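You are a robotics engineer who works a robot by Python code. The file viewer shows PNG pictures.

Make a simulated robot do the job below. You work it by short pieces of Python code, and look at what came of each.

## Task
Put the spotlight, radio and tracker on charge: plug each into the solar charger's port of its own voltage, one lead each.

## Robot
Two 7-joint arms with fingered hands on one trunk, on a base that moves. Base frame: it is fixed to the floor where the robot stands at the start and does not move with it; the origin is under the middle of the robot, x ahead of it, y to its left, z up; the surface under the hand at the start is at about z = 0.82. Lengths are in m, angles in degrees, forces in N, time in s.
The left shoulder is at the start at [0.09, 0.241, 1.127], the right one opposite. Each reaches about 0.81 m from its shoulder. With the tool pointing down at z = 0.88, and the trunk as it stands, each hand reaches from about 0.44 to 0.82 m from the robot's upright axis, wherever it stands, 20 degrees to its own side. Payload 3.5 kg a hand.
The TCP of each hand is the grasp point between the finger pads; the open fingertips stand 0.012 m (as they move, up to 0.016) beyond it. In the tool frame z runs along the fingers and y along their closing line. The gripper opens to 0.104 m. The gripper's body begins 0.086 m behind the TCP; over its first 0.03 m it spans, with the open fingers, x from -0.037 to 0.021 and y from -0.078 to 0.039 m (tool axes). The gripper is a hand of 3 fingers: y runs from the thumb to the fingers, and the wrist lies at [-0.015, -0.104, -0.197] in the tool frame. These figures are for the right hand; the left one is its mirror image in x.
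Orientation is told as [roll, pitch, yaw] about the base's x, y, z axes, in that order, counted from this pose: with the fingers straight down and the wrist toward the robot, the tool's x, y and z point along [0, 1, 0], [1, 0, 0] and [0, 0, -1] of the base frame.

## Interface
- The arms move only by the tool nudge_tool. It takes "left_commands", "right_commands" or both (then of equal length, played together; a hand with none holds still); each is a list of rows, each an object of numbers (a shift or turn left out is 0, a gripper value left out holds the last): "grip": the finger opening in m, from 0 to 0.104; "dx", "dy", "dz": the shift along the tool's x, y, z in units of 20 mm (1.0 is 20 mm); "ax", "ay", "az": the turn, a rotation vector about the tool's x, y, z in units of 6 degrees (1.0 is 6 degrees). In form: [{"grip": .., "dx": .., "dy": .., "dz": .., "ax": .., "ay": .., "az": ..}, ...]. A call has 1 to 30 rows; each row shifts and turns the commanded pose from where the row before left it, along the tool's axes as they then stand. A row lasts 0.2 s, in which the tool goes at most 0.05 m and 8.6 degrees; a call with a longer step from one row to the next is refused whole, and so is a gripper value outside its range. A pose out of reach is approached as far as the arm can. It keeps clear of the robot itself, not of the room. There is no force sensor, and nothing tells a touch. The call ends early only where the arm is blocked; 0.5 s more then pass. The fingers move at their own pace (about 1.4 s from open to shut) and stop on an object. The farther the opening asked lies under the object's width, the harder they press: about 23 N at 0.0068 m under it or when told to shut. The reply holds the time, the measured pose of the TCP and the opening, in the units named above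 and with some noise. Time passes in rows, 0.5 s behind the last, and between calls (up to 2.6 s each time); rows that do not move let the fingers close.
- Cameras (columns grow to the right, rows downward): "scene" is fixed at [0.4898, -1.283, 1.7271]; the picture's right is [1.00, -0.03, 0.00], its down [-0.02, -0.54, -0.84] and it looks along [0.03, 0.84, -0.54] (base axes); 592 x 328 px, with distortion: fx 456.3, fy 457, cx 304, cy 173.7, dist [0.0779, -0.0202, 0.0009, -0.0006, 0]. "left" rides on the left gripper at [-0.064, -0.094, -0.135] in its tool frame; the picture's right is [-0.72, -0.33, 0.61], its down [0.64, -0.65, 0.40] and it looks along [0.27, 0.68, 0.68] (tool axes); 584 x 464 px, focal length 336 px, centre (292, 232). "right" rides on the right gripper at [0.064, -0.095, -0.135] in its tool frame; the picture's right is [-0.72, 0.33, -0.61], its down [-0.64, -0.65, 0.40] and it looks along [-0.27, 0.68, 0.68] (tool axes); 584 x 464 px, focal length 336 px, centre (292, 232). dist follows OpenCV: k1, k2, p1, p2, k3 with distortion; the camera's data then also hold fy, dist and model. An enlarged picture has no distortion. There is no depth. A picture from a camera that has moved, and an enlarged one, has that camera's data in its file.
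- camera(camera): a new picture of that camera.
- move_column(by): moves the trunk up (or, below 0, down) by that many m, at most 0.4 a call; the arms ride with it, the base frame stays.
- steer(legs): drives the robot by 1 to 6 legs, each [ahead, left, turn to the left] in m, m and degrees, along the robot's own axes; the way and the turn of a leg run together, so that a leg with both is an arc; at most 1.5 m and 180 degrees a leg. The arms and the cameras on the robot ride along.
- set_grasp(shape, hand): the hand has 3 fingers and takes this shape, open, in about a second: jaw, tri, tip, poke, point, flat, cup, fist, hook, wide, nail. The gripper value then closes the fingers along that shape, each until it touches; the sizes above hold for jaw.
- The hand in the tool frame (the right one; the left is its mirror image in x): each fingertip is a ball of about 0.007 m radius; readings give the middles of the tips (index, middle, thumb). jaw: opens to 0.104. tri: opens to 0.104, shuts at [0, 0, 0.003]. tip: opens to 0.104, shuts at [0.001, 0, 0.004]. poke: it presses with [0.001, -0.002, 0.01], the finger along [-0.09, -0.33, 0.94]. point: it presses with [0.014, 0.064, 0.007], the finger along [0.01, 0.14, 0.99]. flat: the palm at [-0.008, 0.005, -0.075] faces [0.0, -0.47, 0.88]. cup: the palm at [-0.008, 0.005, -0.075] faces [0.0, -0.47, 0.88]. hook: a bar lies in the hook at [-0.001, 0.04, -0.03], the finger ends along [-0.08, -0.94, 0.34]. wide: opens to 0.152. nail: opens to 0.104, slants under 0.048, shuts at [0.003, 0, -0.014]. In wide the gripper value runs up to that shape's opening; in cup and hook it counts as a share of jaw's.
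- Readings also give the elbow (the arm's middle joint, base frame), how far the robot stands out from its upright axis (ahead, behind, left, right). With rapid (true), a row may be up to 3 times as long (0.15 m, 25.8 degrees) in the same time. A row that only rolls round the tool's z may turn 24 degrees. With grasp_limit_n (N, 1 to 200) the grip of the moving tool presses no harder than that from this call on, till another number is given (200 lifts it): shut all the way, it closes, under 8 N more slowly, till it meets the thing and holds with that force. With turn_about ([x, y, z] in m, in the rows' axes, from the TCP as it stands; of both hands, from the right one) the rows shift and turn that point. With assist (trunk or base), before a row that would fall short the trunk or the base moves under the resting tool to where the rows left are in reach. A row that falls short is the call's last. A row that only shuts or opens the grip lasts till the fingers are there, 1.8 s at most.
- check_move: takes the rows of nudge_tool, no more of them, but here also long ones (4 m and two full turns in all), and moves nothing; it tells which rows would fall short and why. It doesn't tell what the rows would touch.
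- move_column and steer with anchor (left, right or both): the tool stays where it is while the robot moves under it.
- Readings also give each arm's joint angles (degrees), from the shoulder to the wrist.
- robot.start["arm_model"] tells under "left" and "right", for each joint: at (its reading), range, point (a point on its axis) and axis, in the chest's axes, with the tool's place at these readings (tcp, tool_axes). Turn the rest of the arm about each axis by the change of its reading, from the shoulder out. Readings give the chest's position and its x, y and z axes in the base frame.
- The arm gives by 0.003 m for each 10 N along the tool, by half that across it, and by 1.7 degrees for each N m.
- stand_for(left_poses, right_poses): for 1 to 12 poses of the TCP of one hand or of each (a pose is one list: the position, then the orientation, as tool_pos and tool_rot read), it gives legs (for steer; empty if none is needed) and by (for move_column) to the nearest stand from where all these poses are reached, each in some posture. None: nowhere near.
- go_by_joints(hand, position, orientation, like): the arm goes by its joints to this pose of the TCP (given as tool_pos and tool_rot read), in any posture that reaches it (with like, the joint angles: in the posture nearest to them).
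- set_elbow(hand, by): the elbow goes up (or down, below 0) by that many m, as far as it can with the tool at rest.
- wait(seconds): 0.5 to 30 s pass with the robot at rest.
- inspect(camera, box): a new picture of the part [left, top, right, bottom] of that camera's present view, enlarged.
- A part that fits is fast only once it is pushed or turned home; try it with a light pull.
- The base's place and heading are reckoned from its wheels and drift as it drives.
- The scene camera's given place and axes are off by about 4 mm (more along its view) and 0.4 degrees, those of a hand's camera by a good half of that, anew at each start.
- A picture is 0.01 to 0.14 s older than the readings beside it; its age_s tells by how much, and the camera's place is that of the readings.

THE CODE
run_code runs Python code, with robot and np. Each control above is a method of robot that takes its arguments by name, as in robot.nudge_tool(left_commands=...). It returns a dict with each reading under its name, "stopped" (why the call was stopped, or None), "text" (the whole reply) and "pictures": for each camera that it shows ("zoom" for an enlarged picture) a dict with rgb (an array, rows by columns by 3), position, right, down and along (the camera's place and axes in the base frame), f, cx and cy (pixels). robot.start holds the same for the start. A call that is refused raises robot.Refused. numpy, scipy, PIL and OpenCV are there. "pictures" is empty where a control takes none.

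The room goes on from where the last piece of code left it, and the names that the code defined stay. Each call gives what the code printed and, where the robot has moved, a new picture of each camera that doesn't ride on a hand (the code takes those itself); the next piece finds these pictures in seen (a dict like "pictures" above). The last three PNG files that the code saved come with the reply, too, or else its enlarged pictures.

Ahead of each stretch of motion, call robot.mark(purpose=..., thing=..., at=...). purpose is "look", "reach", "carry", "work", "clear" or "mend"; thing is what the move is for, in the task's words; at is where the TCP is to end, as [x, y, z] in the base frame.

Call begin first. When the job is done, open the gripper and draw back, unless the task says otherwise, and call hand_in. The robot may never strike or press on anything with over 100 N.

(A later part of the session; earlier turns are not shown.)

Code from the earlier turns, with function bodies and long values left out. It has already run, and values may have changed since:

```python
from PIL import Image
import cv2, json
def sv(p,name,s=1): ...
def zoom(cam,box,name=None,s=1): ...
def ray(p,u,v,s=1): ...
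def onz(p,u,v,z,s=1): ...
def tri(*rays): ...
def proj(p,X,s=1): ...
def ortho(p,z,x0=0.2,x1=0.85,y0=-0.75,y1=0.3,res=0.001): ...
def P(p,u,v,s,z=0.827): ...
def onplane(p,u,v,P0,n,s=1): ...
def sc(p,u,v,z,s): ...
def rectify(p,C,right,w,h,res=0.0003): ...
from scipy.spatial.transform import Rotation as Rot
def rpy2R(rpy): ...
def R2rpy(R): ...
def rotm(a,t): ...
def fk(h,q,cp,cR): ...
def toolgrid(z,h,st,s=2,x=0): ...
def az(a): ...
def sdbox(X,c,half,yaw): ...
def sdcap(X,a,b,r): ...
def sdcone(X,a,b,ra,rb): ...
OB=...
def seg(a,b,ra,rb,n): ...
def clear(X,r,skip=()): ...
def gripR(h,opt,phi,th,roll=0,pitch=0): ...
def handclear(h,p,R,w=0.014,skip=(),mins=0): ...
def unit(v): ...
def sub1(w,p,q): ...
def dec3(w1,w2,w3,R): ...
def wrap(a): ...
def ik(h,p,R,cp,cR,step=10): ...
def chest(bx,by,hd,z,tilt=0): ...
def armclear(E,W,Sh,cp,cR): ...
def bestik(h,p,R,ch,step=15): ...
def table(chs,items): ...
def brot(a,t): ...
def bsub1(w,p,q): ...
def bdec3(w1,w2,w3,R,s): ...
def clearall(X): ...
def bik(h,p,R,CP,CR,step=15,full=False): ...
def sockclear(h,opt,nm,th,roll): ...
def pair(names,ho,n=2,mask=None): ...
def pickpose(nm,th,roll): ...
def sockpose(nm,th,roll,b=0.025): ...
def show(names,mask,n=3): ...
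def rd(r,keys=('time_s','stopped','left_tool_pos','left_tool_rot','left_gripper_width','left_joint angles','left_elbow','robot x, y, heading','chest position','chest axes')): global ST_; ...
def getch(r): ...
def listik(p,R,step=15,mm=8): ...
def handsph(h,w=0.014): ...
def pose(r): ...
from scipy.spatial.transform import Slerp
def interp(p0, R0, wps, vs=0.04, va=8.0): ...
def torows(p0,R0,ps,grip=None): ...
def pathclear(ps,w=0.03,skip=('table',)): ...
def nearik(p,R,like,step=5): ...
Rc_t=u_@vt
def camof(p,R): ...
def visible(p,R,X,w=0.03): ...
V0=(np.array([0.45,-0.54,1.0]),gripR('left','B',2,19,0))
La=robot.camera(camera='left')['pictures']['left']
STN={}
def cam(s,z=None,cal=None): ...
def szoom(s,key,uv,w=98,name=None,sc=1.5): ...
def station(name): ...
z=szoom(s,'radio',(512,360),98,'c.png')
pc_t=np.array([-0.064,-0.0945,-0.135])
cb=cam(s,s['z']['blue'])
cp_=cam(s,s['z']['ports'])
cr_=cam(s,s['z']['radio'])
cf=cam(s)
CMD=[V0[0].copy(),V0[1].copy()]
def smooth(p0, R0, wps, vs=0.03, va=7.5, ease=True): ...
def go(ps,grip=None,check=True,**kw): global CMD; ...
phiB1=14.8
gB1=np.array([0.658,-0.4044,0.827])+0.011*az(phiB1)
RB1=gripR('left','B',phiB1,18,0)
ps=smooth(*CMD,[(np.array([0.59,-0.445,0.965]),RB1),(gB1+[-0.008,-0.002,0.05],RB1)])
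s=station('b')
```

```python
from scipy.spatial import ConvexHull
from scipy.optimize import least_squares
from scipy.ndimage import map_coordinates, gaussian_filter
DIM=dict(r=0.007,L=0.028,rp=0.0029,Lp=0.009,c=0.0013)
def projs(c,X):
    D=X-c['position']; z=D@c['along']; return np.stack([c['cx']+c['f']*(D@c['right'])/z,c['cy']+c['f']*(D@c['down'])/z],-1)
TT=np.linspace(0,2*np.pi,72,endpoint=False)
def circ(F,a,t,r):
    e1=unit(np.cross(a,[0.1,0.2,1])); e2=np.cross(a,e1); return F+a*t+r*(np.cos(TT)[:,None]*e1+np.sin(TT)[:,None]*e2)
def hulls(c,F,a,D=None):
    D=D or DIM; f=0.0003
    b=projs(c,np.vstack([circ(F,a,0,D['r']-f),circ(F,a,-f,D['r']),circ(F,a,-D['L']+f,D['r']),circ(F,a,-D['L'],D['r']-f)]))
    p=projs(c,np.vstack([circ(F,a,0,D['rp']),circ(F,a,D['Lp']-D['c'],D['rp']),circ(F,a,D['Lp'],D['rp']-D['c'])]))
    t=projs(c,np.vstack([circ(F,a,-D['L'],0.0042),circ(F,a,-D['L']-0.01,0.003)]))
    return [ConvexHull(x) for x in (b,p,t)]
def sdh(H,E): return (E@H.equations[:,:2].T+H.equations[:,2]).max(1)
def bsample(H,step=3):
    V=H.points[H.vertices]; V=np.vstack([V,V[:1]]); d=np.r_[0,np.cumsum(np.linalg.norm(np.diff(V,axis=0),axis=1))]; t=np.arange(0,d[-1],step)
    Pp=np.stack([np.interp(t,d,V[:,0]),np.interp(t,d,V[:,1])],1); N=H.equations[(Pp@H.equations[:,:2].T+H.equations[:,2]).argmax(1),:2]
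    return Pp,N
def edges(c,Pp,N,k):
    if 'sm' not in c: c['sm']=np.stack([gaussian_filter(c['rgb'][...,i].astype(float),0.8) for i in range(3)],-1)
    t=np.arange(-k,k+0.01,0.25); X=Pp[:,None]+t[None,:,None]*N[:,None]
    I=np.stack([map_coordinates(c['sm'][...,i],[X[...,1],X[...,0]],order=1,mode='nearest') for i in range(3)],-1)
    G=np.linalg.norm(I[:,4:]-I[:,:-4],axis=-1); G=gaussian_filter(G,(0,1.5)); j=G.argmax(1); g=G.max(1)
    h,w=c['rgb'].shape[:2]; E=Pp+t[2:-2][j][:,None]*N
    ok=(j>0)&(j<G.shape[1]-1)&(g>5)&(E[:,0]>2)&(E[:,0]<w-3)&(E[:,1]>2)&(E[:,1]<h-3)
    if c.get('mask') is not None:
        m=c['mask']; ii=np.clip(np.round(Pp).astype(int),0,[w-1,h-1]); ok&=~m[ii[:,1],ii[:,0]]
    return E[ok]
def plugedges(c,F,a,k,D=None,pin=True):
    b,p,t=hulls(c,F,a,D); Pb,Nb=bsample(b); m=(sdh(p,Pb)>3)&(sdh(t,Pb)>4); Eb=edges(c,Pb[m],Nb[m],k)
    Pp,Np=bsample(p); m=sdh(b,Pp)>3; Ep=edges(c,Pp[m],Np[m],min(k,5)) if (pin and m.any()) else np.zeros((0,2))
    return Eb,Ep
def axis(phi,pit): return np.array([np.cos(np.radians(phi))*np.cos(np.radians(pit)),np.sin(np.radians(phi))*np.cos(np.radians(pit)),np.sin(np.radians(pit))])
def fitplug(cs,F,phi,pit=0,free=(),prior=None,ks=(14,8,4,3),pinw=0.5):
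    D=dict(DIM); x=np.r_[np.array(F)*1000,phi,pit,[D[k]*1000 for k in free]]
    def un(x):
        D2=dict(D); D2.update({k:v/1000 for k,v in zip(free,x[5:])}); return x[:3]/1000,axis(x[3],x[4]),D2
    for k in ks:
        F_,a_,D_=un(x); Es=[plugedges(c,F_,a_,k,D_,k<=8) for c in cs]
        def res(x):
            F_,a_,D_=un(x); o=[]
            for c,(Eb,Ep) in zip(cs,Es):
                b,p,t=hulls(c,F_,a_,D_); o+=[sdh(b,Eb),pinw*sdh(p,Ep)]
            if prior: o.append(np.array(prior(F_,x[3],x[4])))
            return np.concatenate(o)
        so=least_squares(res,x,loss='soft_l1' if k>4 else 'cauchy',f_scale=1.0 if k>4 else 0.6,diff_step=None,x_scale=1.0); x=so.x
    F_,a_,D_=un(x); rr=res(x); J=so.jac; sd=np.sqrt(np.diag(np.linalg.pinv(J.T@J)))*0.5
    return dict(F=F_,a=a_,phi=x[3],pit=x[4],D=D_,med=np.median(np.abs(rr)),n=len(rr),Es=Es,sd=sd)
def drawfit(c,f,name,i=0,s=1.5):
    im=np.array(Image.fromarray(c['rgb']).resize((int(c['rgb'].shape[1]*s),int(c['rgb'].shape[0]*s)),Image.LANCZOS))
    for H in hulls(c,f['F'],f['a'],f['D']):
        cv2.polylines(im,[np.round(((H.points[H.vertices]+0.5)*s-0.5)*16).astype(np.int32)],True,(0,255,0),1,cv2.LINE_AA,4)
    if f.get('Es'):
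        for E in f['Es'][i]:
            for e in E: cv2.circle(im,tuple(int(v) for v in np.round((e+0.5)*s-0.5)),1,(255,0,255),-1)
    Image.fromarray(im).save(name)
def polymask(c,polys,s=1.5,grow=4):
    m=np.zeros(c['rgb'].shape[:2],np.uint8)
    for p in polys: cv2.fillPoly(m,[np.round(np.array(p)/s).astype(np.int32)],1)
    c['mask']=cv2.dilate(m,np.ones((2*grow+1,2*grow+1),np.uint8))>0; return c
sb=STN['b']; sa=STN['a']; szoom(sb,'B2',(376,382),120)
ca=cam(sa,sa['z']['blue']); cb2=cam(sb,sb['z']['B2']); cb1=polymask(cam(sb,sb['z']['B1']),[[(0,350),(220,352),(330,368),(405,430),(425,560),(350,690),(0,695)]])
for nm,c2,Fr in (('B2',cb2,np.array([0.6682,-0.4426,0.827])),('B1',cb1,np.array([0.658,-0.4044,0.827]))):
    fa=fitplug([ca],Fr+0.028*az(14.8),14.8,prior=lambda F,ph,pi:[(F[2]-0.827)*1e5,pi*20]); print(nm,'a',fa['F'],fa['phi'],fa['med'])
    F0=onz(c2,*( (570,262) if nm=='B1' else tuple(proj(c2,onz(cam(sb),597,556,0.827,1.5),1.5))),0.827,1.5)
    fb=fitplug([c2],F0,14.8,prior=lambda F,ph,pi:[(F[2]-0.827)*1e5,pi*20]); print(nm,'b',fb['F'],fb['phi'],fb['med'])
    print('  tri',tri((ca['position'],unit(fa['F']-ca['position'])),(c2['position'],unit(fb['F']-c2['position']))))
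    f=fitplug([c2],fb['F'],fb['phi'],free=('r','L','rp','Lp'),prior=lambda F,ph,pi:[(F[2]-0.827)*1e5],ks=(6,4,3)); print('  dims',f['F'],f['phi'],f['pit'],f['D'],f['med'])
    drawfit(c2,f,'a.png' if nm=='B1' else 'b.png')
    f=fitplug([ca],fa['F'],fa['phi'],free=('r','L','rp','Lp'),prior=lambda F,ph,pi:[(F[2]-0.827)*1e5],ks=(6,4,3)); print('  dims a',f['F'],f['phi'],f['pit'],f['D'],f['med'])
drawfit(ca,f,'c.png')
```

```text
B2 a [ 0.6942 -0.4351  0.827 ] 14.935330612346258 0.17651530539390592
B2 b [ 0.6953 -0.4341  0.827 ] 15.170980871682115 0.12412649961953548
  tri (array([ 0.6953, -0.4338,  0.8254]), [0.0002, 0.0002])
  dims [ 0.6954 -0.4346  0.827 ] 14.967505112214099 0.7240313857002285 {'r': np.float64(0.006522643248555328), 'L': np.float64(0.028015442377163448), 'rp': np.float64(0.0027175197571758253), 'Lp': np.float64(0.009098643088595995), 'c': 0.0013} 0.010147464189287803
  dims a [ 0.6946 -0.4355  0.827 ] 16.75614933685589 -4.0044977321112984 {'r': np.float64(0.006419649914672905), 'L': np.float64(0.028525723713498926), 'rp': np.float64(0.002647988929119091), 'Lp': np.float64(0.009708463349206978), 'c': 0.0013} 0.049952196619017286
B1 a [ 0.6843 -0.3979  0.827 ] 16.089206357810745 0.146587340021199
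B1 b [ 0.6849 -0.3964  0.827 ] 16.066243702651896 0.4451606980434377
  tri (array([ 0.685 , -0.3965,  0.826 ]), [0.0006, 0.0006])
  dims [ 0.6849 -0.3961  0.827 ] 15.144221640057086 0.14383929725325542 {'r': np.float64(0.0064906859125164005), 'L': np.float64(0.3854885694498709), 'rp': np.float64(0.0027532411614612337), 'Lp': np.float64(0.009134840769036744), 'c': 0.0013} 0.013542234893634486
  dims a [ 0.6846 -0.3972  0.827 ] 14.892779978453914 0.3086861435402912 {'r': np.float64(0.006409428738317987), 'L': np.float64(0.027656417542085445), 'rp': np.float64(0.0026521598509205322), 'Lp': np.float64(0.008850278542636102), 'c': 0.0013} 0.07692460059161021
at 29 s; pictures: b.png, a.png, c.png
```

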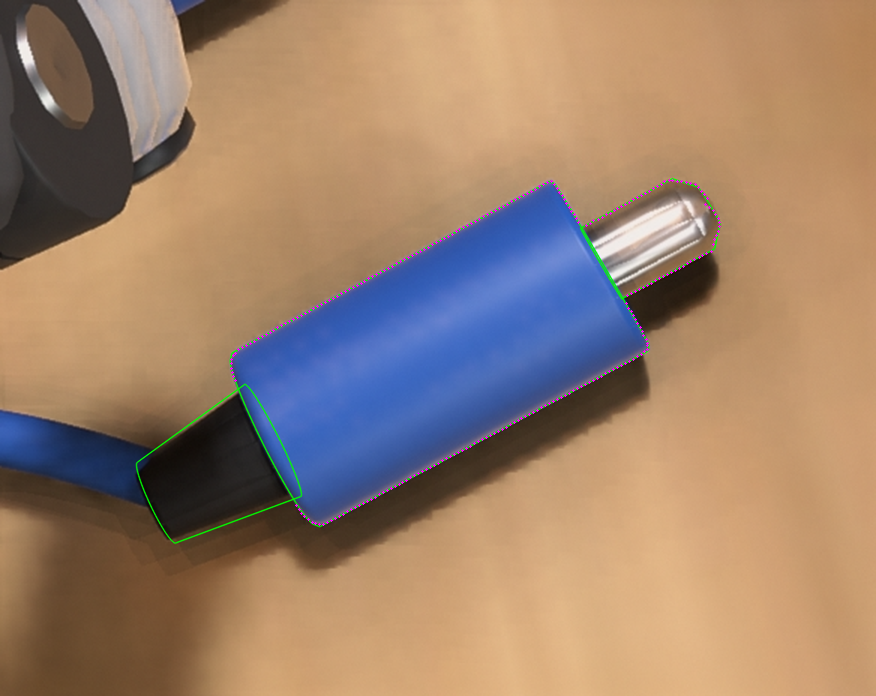

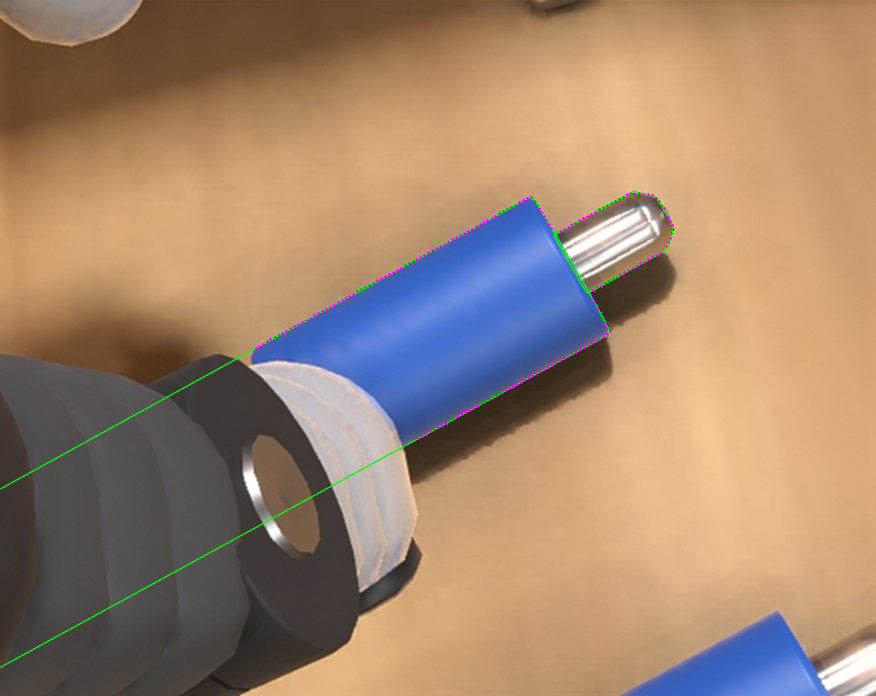

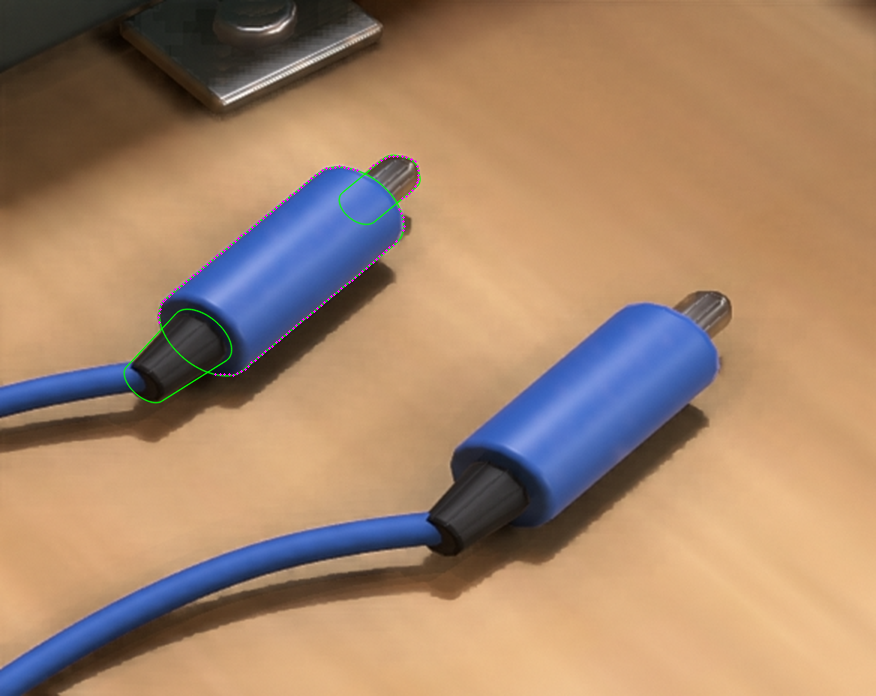

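```python
DIM.update(r=0.0065,L=0.028,rp=0.00272,Lp=0.0091,c=0.0013)
def drawtips(s,z,name,tips=None,sc=1.5):
    c=cam(s,z); im=np.array(Image.fromarray(c['rgb']).resize((int(c['rgb'].shape[1]*sc),int(c['rgb'].shape[0]*sc)),Image.LANCZOS))
    for t in (s['tips'] if tips is None else tips):
        X=s['p']+s['R']@t; d=unit(X-c['position']); u=(projs(c,circ(X,d,0,0.007))+0.5)*sc-0.5
        cv2.polylines(im,[np.round(u*16).astype(np.int32)],True,(0,255,0),1,cv2.LINE_AA,4)
    Image.fromarray(im).save(name)
z=szoom(sb,'tips',(305,305),170); drawtips(sb,z,'a.png')
drawtips(sa,sa['full'],'b.png')
zs=zoom('scene',[335,235,405,300],'c.png',2)
for nm,c2,F0 in (('B2',cb2,[0.6954,-0.4346,0.827]),('B1',cb1,[0.6849,-0.3961,0.827])):
    f=fitplug([c2],F0,15,ks=(6,4,3)); print(nm,f['F'],f['phi'],f['pit'],f['sd'])
    f=fitplug([ca],np.array(F0)-[0.0005,0.001,0],15,ks=(6,4,3)); print(nm,'a',f['F'],f['phi'],f['pit'],f['sd'])
```

```text
B2 [ 0.6955 -0.4347  0.8275] 15.006125483031173 0.5949490392291703 [0.0267 0.0363 0.1359 0.1065 0.3554]
B2 a [ 0.6973 -0.4333  0.8235] 15.372363397709565 -0.6226550630486086 [0.2922 0.249  0.3951 0.1453 0.3314]
B1 [ 0.6849 -0.396   0.8268] 14.806419528810457 0.8029307701015252 [0.0448 0.0914 0.1931 0.2521 0.4853]
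B1 a [ 0.6875 -0.3939  0.8226] 15.142669700723944 -0.08305803928488031 [0.3062 0.3286 0.4389 0.1853 0.3315]
at 29 s; pictures: a.png, b.png, c.png
```

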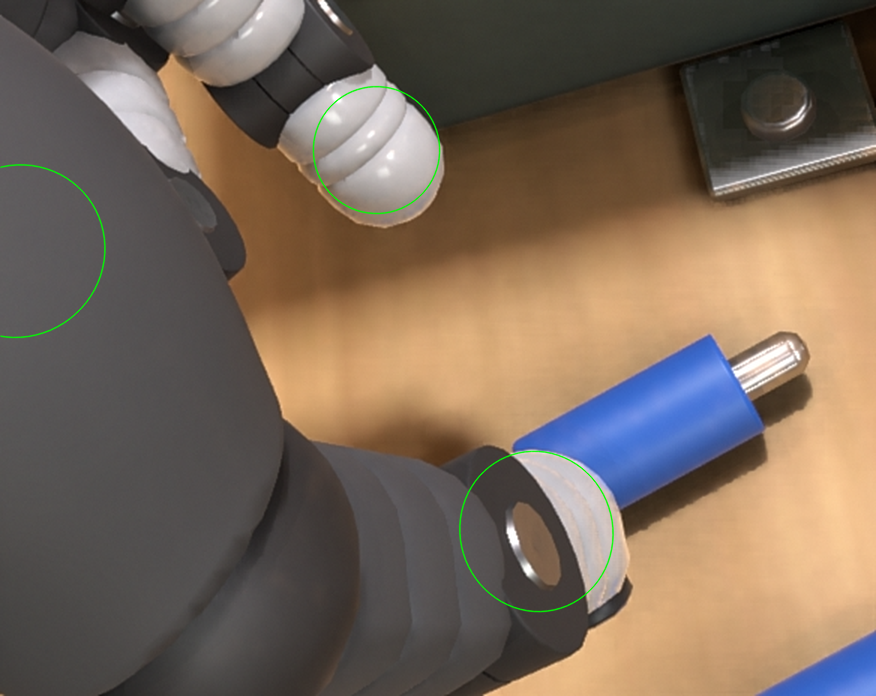

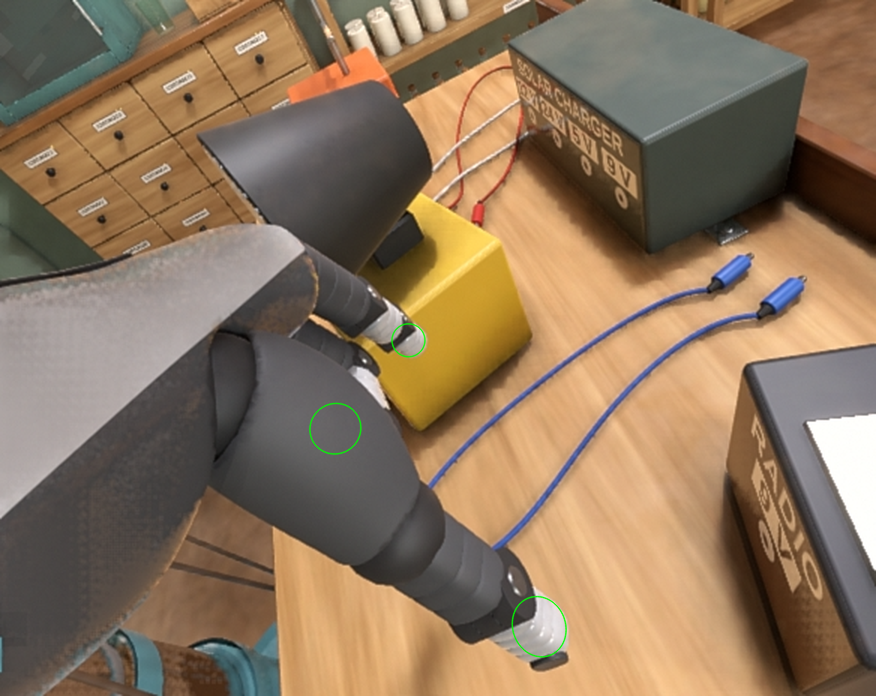

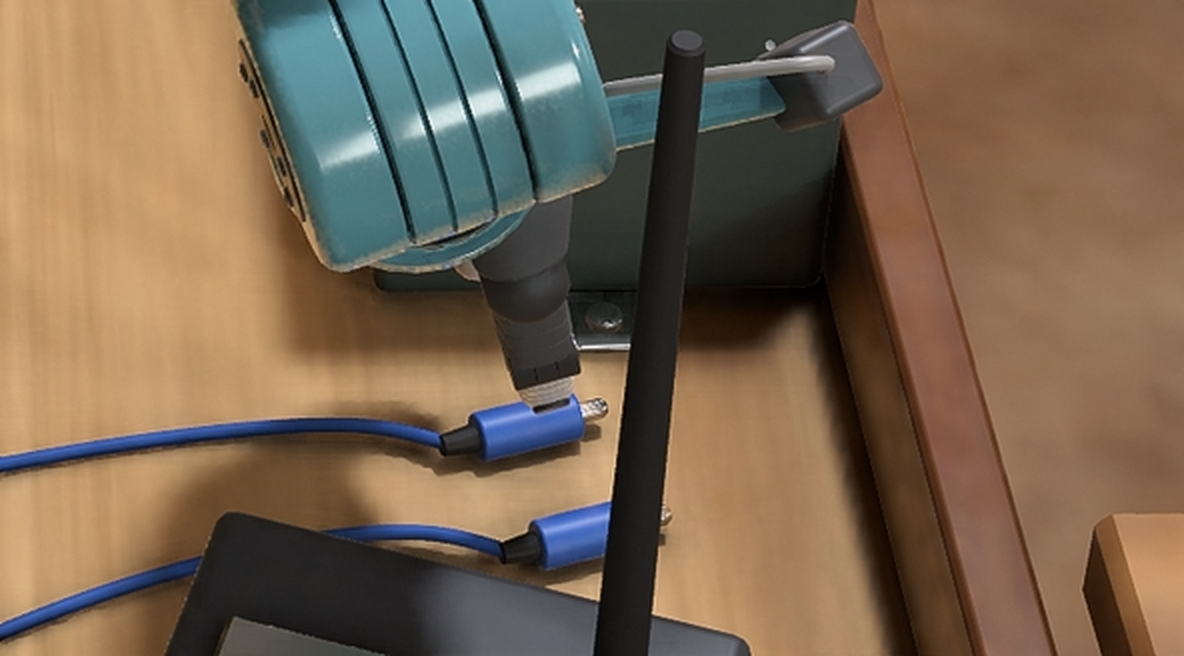

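```python
TIP=np.array([0,-0.0005,0.0034])
def meas():
    p=robot.camera(camera='left')['pictures']['left']; C=Rot.from_matrix(np.array([p['right'],p['down'],p['along']]).T).as_matrix(); R=C@Rc_t.T
    return np.array(p['position'])-R@pc_t,R
def comp(p,R):
    pm,Rm=meas(); return p+(CMD[0]-pm), (CMD[1]@Rm.T)@R
pm,Rm=meas(); print(pm-CMD[0],R2rpy(Rm)-R2rpy(CMD[1]))
RB1=gripR('left','B',15,18,0); ball=np.array([0.6849,-0.3960,0.8273])-0.017*az(15); tgt=ball-RB1@TIP
p,R=comp(tgt,RB1)
ps=interp(*CMD,[(p+[0,0,0.012],R,0.02),(p,R,0.006)])
r=go(ps)
s=station('c'); print(s['p']-tgt,R2rpy(s['R'])-R2rpy(RB1)); sv(s['full'],'a.png',1.5)
z=szoom(s,'B1',proj(cam(s),ball+0.006*az(15)),140,'b.png')
```

```text
[ 0.0011 -0.0012  0.0005] [ 0.2097 -0.4157 -0.1801]
time_s 29.9; stopped None; left_tool_pos [0.6666, -0.3996, 0.8331]; left_tool_rot [-18.2, 0.4, 105.0]; left_gripper_width 0.0331; left_joint angles [52.0, 45.4, -118.5, 37.2, -89.5, 65.4, -2.3]; left_elbow [0.4766, -0.4204, 1.2321]; chest position [0.0024, -0.4594, 1.3899]; left_fingertips [[0.0001, 0.0221, 0.0042], [0.0095, -0.0029, -0.0468], [0.0003, -0.0245, 0.0029]]; 
[-0.0004  0.0009  0.0018] [-0.3215  0.4395  0.0501]
at 30 s; pictures: scene, a.png, b.png
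```

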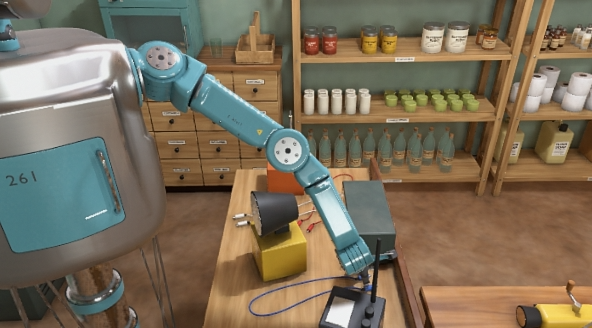

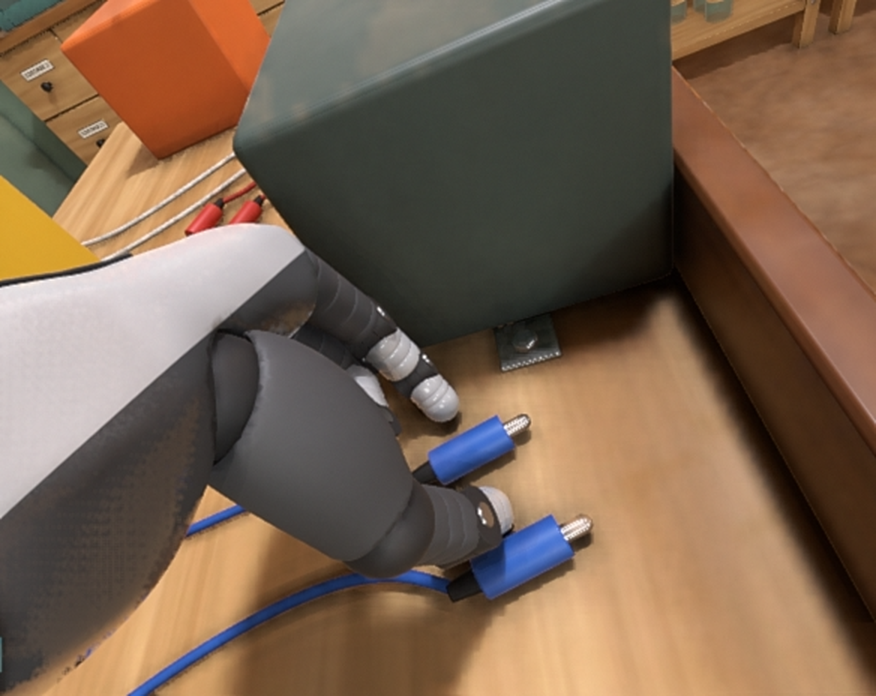

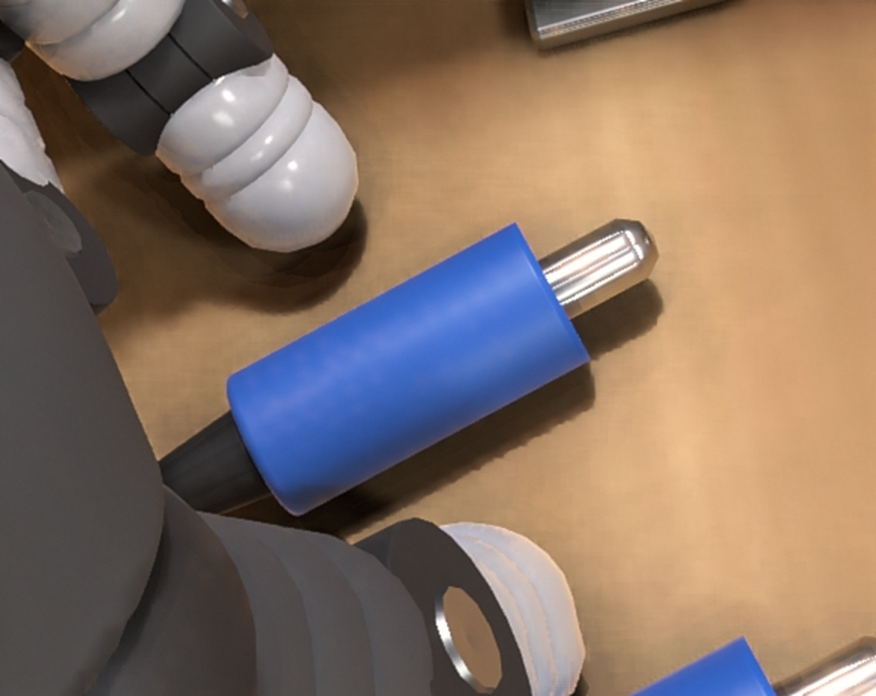

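```python
sc_=station('c2'); print(sc_['p']-tgt,sc_['p']-CMD[0]); 
s=STN['c']; c=polymask(cam(s,s['z']['B1']),[[(0,300),(160,460),(200,510),(420,520),(580,600),(580,695),(0,695)]])
f=fitplug([c],[0.6849,-0.396,0.8268],15,ks=(10,6,4,3)); print(f['F'],f['phi'],f['pit'],f['sd'])
print('in tool',s['R'].T@(f['F']-0.017*f['a']-s['p']),'tips world',[s['p']+s['R']@t for t in s['tips']])
zs=zoom('scene',[345,262,395,298],'c.png',2)
```

```text
[-0.0004  0.0009  0.0018] [ 0.0007 -0.0003  0.0023]
[ 0.6846 -0.3953  0.8259] 14.958345461254556 0.23140959242715456 [0.0286 0.086  0.1428 0.2582 0.4269]
in tool [ 0.001  -0.0007  0.0065] tips world [array([ 0.6624, -0.3777,  0.8281]), array([ 0.6447, -0.408 ,  0.8738]), array([ 0.6739, -0.4228,  0.8296])]
at 30 s; pictures: c.png
```

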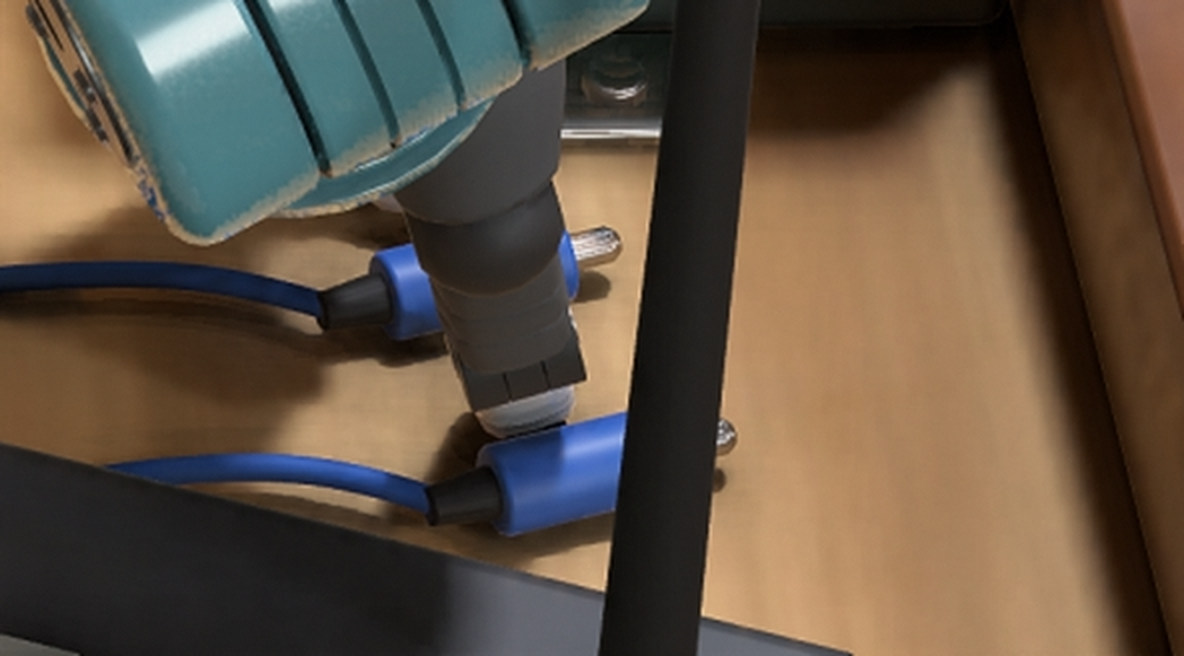

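```python
z2=szoom(s,'tips',(305,305),170); z1=sb['z']['tips']
a=z1['rgb'].astype(float).mean(2); b=z2['rgb'].astype(float).mean(2)
for nm,(x0,y0,x1,y1) in dict(index=(200,45,290,140),thumb=(290,300,400,420),palm=(20,20,120,200)).items():
    W=np.eye(2,3,dtype=np.float32)
    try: cc,W=cv2.findTransformECC(a[y0:y1,x0:x1].astype(np.float32),b[y0:y1,x0:x1].astype(np.float32),W,cv2.MOTION_TRANSLATION); print(nm,cc,W[:,2])
    except Exception as e: print(nm,'fail')
Image.fromarray(np.stack([a,b,b],-1).astype(np.uint8)).resize((876,696)).save('a.png')
print('q',s['q'],fk('left',s['q'],*s['ch'])[0],s['p'],s['pr'])
```

```text
index 0.9714709050070564 [ 0.3579 -0.3033]
thumb 0.9801444505383088 [1.2242 0.5039]
palm 0.9206200657711464 [-1.9247 -1.4269]
q [  52.    45.4 -118.5   37.2  -89.5   65.4   -2.3] [ 0.6686 -0.3997  0.8312] [ 0.667  -0.3993  0.8323] [ 0.6666 -0.3996  0.8331]
at 30 s; pictures: a.png
```

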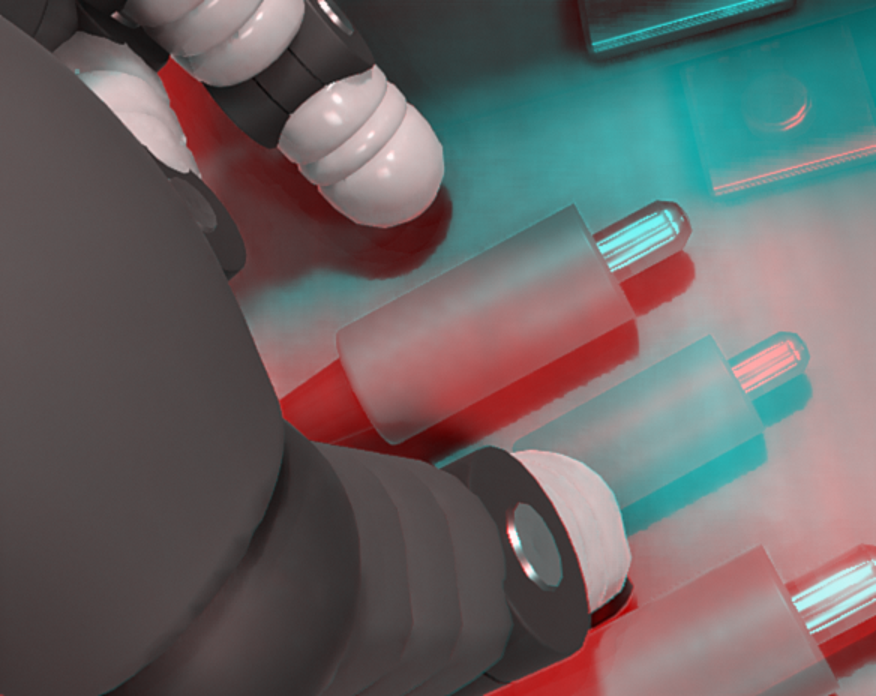

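```python
def raw(rows,**kw):
    r=robot.nudge_tool(left_commands=rows,**kw); rd(r,('time_s','stopped','left_tool_pos','left_tool_rot','left_gripper_width','left_joint angles','left_elbow','chest position','left_fingertips'))
    if r['stopped']: print(r['text'])
    return r
ps=[(CMD[0]+[0,0,-0.0012],CMD[1])]
rows=torows(*CMD,ps)+[dict(grip=0.0)]
r=raw(rows); CMD=[ps[-1][0],ps[-1][1]]
s=station('d'); print(s['p']-tgt,s['p']-CMD[0])
z=szoom(s,'B1',(322,298),120,'b.png'); 
```

```text
time_s 30.8; stopped None; left_tool_pos [0.6666, -0.3983, 0.8318]; left_tool_rot [-18.4, 0.0, 105.1]; left_gripper_width 0.0234; left_joint angles [51.9, 45.2, -118.5, 37.0, -89.5, 65.6, -2.3]; left_elbow [0.4791, -0.4191, 1.2357]; chest position [0.002, -0.4593, 1.3898]; left_fingertips [[-0.0001, 0.0195, 0.004], [0.0095, -0.0029, -0.0468], [-0.0004, -0.0189, 0.003]]; 
[-0.0015  0.0018  0.002 ] [-0.0004  0.0005  0.0037]
at 31 s; pictures: scene, b.png
```

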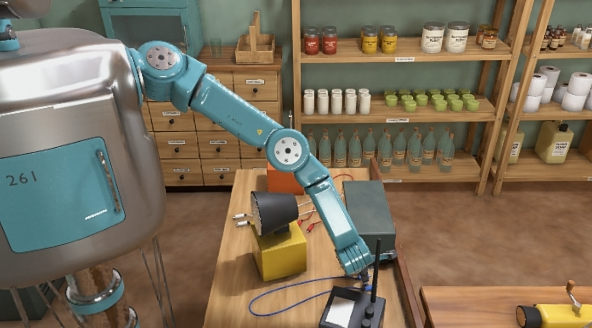

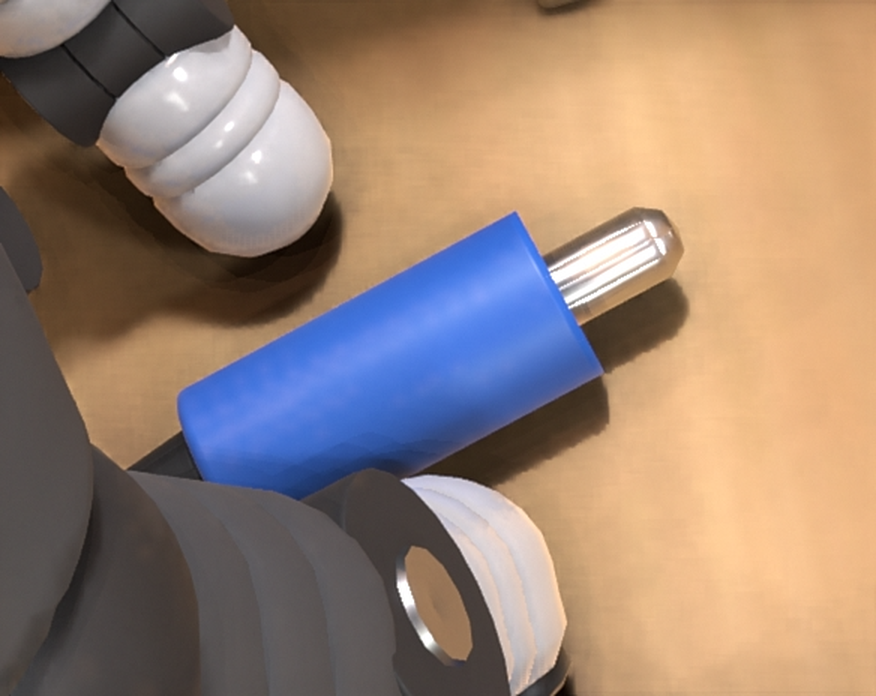

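```python
robot.mark(purpose='reach',thing='blue lead, first plug',at=(tgt+[0,0,0.002]).tolist())
ps=[(CMD[0]+[0.0008,-0.0008,0.0033],CMD[1])]
rows=torows(*CMD,ps)+[dict(grip=0.0),dict(),dict()]
r=raw(rows); CMD=[ps[-1][0],ps[-1][1]]
s=station('d'); print(s['p']-tgt,s['p']-CMD[0])
z=szoom(s,'B1',(322,298),120,'b.png'); 
```

```text
time_s 32.1; stopped None; left_tool_pos [0.667, -0.3995, 0.8328]; left_tool_rot [-18.2, 0.5, 105.0]; left_gripper_width 0.0068; left_joint angles [52.3, 45.5, -118.5, 37.5, -89.6, 65.6, -2.3]; left_elbow [0.4779, -0.4189, 1.2321]; chest position [0.0019, -0.4591, 1.3908]; left_fingertips [[-0.0007, 0.0088, 0.0041], [0.0084, -0.0025, -0.0515], [0.0002, -0.0116, 0.0031]]; 
[-0.0002 -0.      0.0031] [ 0.0001 -0.0004  0.0015]
at 32 s; pictures: scene, b.png
```

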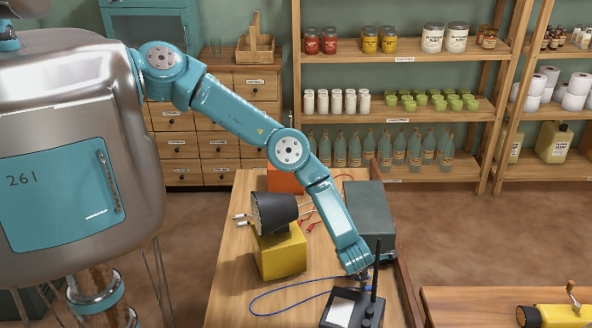

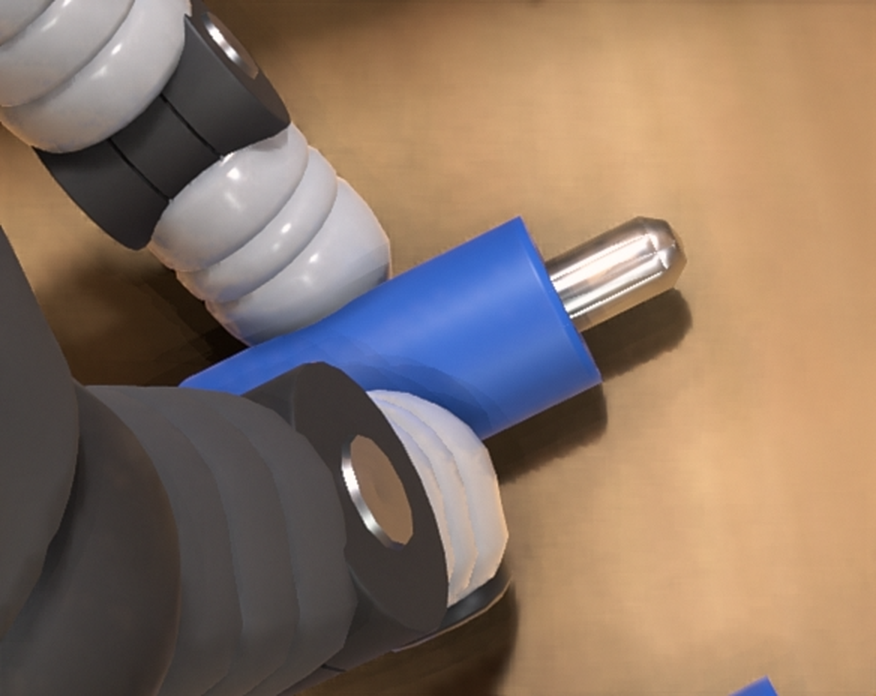

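```python
FM=[[(0,0),(290,0),(392,240),(392,285),(250,350),(180,385),(330,360),(420,395),(490,435),(520,600),(400,695),(0,695)]]
def inhand(s,key,F0,a0,masks=FM,name='a.png',ks=(14,8,4,3)):
    c=polymask(cam(s,s['z'][key]),masks); Fw=s['p']+s['R']@F0; aw=s['R']@a0
    f=fitplug([c],Fw,np.degrees(np.arctan2(aw[1],aw[0])),np.degrees(np.arcsin(aw[2])),ks=ks)
    Ft=s['R'].T@(f['F']-s['p']); at=s['R'].T@f['a']
    print('world F',f['F'],'phi %.2f pit %.2f'%(f['phi'],f['pit']),'| tool F',Ft*1000,'tilt %.2f side %.2f'%(np.degrees(np.arctan2(at[2],-at[0])),np.degrees(np.arcsin(at[1]))),'sd',f['sd'],f['n'])
    if name: drawfit(c,f,name)
    return Ft,at,f
s=STN['d']; Ft,at,f=inhand(s,'B1',s['R'].T@(np.array([0.6846,-0.3955,0.826])-s['p']),s['R'].T@az(15))
robot.mark(purpose='carry',thing='blue lead, first plug, to the 9 V port',at=[0.622,-0.306,0.865])
ps=interp(*CMD,[(CMD[0]+[0,0,0.024],CMD[1],0.008)])
r=go(ps)
s=station('e'); szoom(s,'B1',(322,298),120); Ft,at,f=inhand(s,'B1',Ft,at,name='b.png')
```

```text
world F [ 0.6852 -0.3983  0.8271] phi 13.39 pit -1.26 | tool F [-14.9953  -2.8033  11.8707] tilt 19.38 side -1.57 sd [0.0315 0.113  0.1959 0.3755 0.5893] 142
time_s 33.1; stopped None; left_tool_pos [0.6667, -0.3995, 0.8569]; left_tool_rot [-18.2, 0.5, 105.0]; left_gripper_width 0.0069; left_joint angles [57.7, 51.4, -120.2, 49.0, -93.2, 67.5, 2.8]; left_elbow [0.4945, -0.4044, 1.2657]; chest position [0.0019, -0.459, 1.3908]; left_fingertips [[-0.0007, 0.0088, 0.0041], [0.0086, -0.0021, -0.0589], [0.0002, -0.0116, 0.0031]]; 
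world F [ 0.6836 -0.399   0.8513] phi 12.30 pit -0.55 | tool F [-14.841   -2.9903  11.9743] tilt 18.73 side -2.69 sd [0.0398 0.1076 0.185  0.3156 0.5106] 141
at 33 s; pictures: scene, a.png, b.png
```

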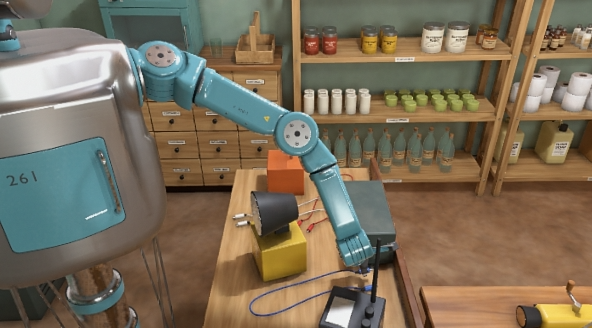

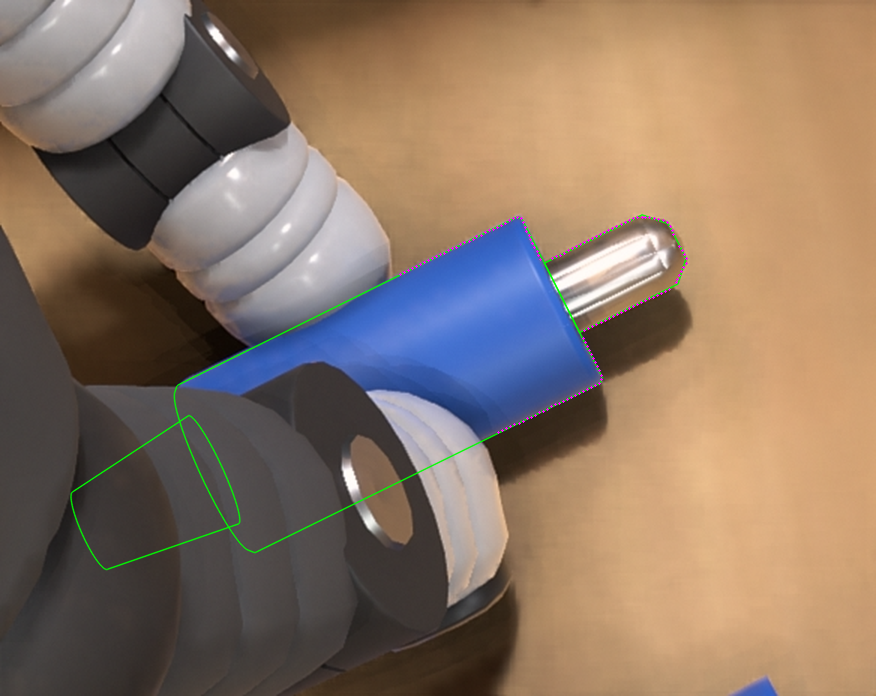

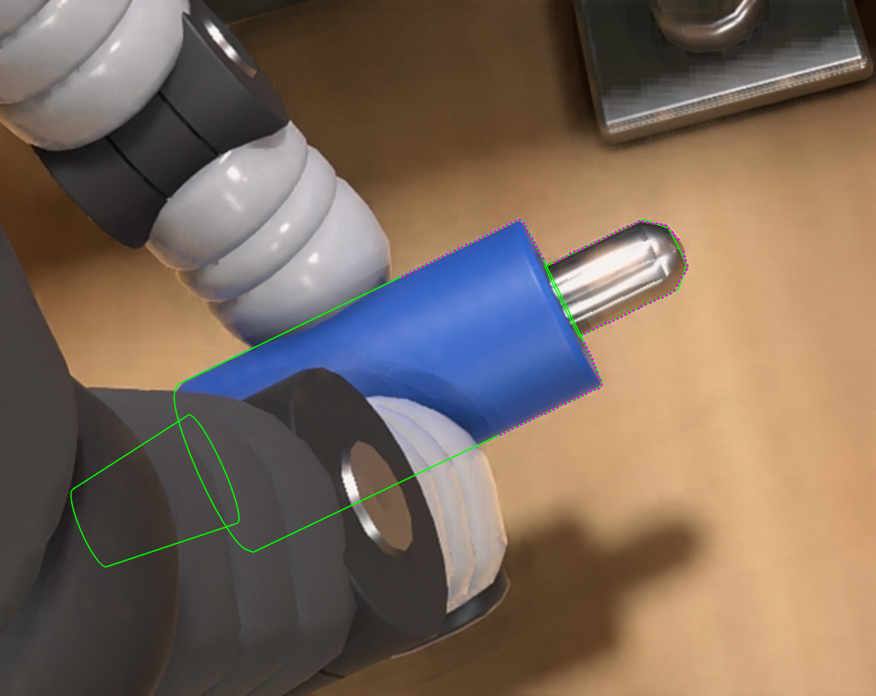

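```python
OB['lamp']=lambda X:sdcone(X,[0.387,-0.342,1.0],[0.495,-0.309,1.0],0.062,0.04)
def toolfor(Fw,phi,roll,Ft,at,pit=0):
    # tool pose that puts the plug's front face at Fw with its axis along phi; roll about that axis
    a=axis(phi,pit); th=np.degrees(np.arctan2(at[2],-at[0])); R=gripR('left','B',phi,th,roll,pit); b=R@at; cr=np.cross(b,a)
    if np.linalg.norm(cr)>1e-9: R=rotm(cr,np.arcsin(np.linalg.norm(cr)))@R
    return np.array(Fw)-R@Ft,R
P9=np.array([0.6394,-0.3056,0.86]); phiC=-1.2
for roll in (-5,0,5,10,15,20,25):
    print(roll,[ (lambda c:(round(c[0],3),c[1],c[2]))(handclear('left',*toolfor(P9-(g+0.009)*az(phiC),phiC,roll,Ft,at),0.008,('table',))) for g in (0.025,0.018,0.005,-0.009)])
pre=toolfor(P9-0.029*az(phiC),phiC,10,Ft,at)
ps=smooth(*CMD,[(np.array([0.615,-0.395,0.868]),pre[1]),(np.array([0.595,-0.36,0.868]),pre[1]),pre],vs=0.022)
print([(lambda c:(round(c[0],3),c[1],c[2]))(handclear('left',p,R,0.008,('table',))) for p,R in ps])
print([np.round(p+R@(Ft+0.009*at),3) for p,R in ps])
print(nearik(*pre,np.array(ST_['left_joint angles'])))
```

```text
-5 [(-0.012, 'lamp', 32), (-0.005, 'lamp', 32), (0.008, 'lamp', 32), (0.009, 'charger', 0)]
0 [(-0.007, 'lamp', 32), (-0.001, 'lamp', 32), (0.011, 'lamp', 32), (0.009, 'charger', 0)]
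5 [(0.001, 'lamp', 32), (0.006, 'lamp', 32), (0.016, 'lamp', 32), (0.009, 'charger', 0)]
10 [(0.011, 'lamp', 32), (0.015, 'lamp', 32), (0.023, 'charger', 0), (0.009, 'charger', 0)]
15 [(0.015, 'lamp', 26), (0.019, 'spot', 27), (0.023, 'charger', 0), (0.009, 'charger', 0)]
20 [(0.01, 'spot', 26), (0.014, 'spot', 26), (0.023, 'charger', 0), (0.009, 'charger', 0)]
25 [(0.005, 'spot', 26), (0.01, 'spot', 26), (0.02, 'spot', 26), (0.009, 'charger', 0)]
[(0.021, 'charger', 11), (0.027, 'charger', 11), (0.035, 'charger', 11), (0.02, 'spot', 24), (0.02, 'spot', 25), (0.021, 'spot', 26), (0.014, 'lamp', 32)]
[array([ 0.674, -0.397,  0.855]), array([ 0.653, -0.397,  0.86 ]), array([ 0.636, -0.393,  0.861]), array([ 0.623, -0.368,  0.861]), array([ 0.621, -0.345,  0.861]), array([ 0.62 , -0.323,  0.861]), array([ 0.619, -0.305,  0.86 ])]
(array([  60.5049,   63.1395, -132.4754,   83.4058, -115.5346,   70.4398,   23.051 ]), np.float64(14.524612706829487), array([ 0.511 , -0.3501,  1.2922]), array([ 0.5169, -0.4401,  1.0272]), array([ 0.2242, -0.3638,  1.3889]))
at 33 s; pictures: none, as the robot has not moved
```

```python
pre=toolfor(P9-0.027*az(phiC),phiC,13,Ft,at)
ps=smooth(*CMD,[(np.array([0.615,-0.395,0.868]),pre[1]),(np.array([0.597,-0.36,0.868]),pre[1]),pre],vs=0.022)
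print(pathclear(ps,0.008))
r=go(ps)
s=station('f'); print(s['p']-CMD[0],R2rpy(s['R'])-R2rpy(CMD[1])); sv(s['full'],'c.png',1.5)
szoom(s,'B1',(322,298),120); Ft,at,f=inhand(s,'B1',Ft,at,name='a.png')
u=proj(cam(s),P9); print(u); szoom(s,'port',u-[20,0],120,'b.png')
```

```text
(0.0194, 'spot', 26, 'row', 5, 7)
time_s 34.9; stopped None; left_tool_pos [0.5923, -0.3027, 0.8674]; left_tool_rot [-19.1, -13.1, 91.3]; left_gripper_width 0.0002; left_joint angles [54.5, 62.7, -123.8, 80.7, -116.8, 75.8, 20.0]; left_elbow [0.5062, -0.3463, 1.28]; chest position [0.001, -0.4588, 1.3908]; left_fingertips [[-0.0023, 0.0036, 0.0039], [0.0095, -0.0038, -0.0478], [0.002, -0.0065, 0.0029]]; 
[-0.0026  0.0001  0.0013] [ 0.2808 -0.2052 -0.0618]
numpy/_core/fromnumeric.py:3860: RuntimeWarning: Mean of empty slice.
  return _methods._mean(a, axis=axis, dtype=dtype,
numpy/_core/_methods.py:144: RuntimeWarning: invalid value encountered in scalar divide
  ret = ret.dtype.type(ret / rcount)
world F [ 0.6098 -0.3053  0.8609] phi -1.15 pit -0.23 | tool F [-14.7423  -3.3861  12.2081] tilt 18.69 side -2.63 sd [0. 0. 0. 0. 0.] 0
[391.1417 267.6304]
at 35 s; pictures: scene, c.png, a.png, b.png
```

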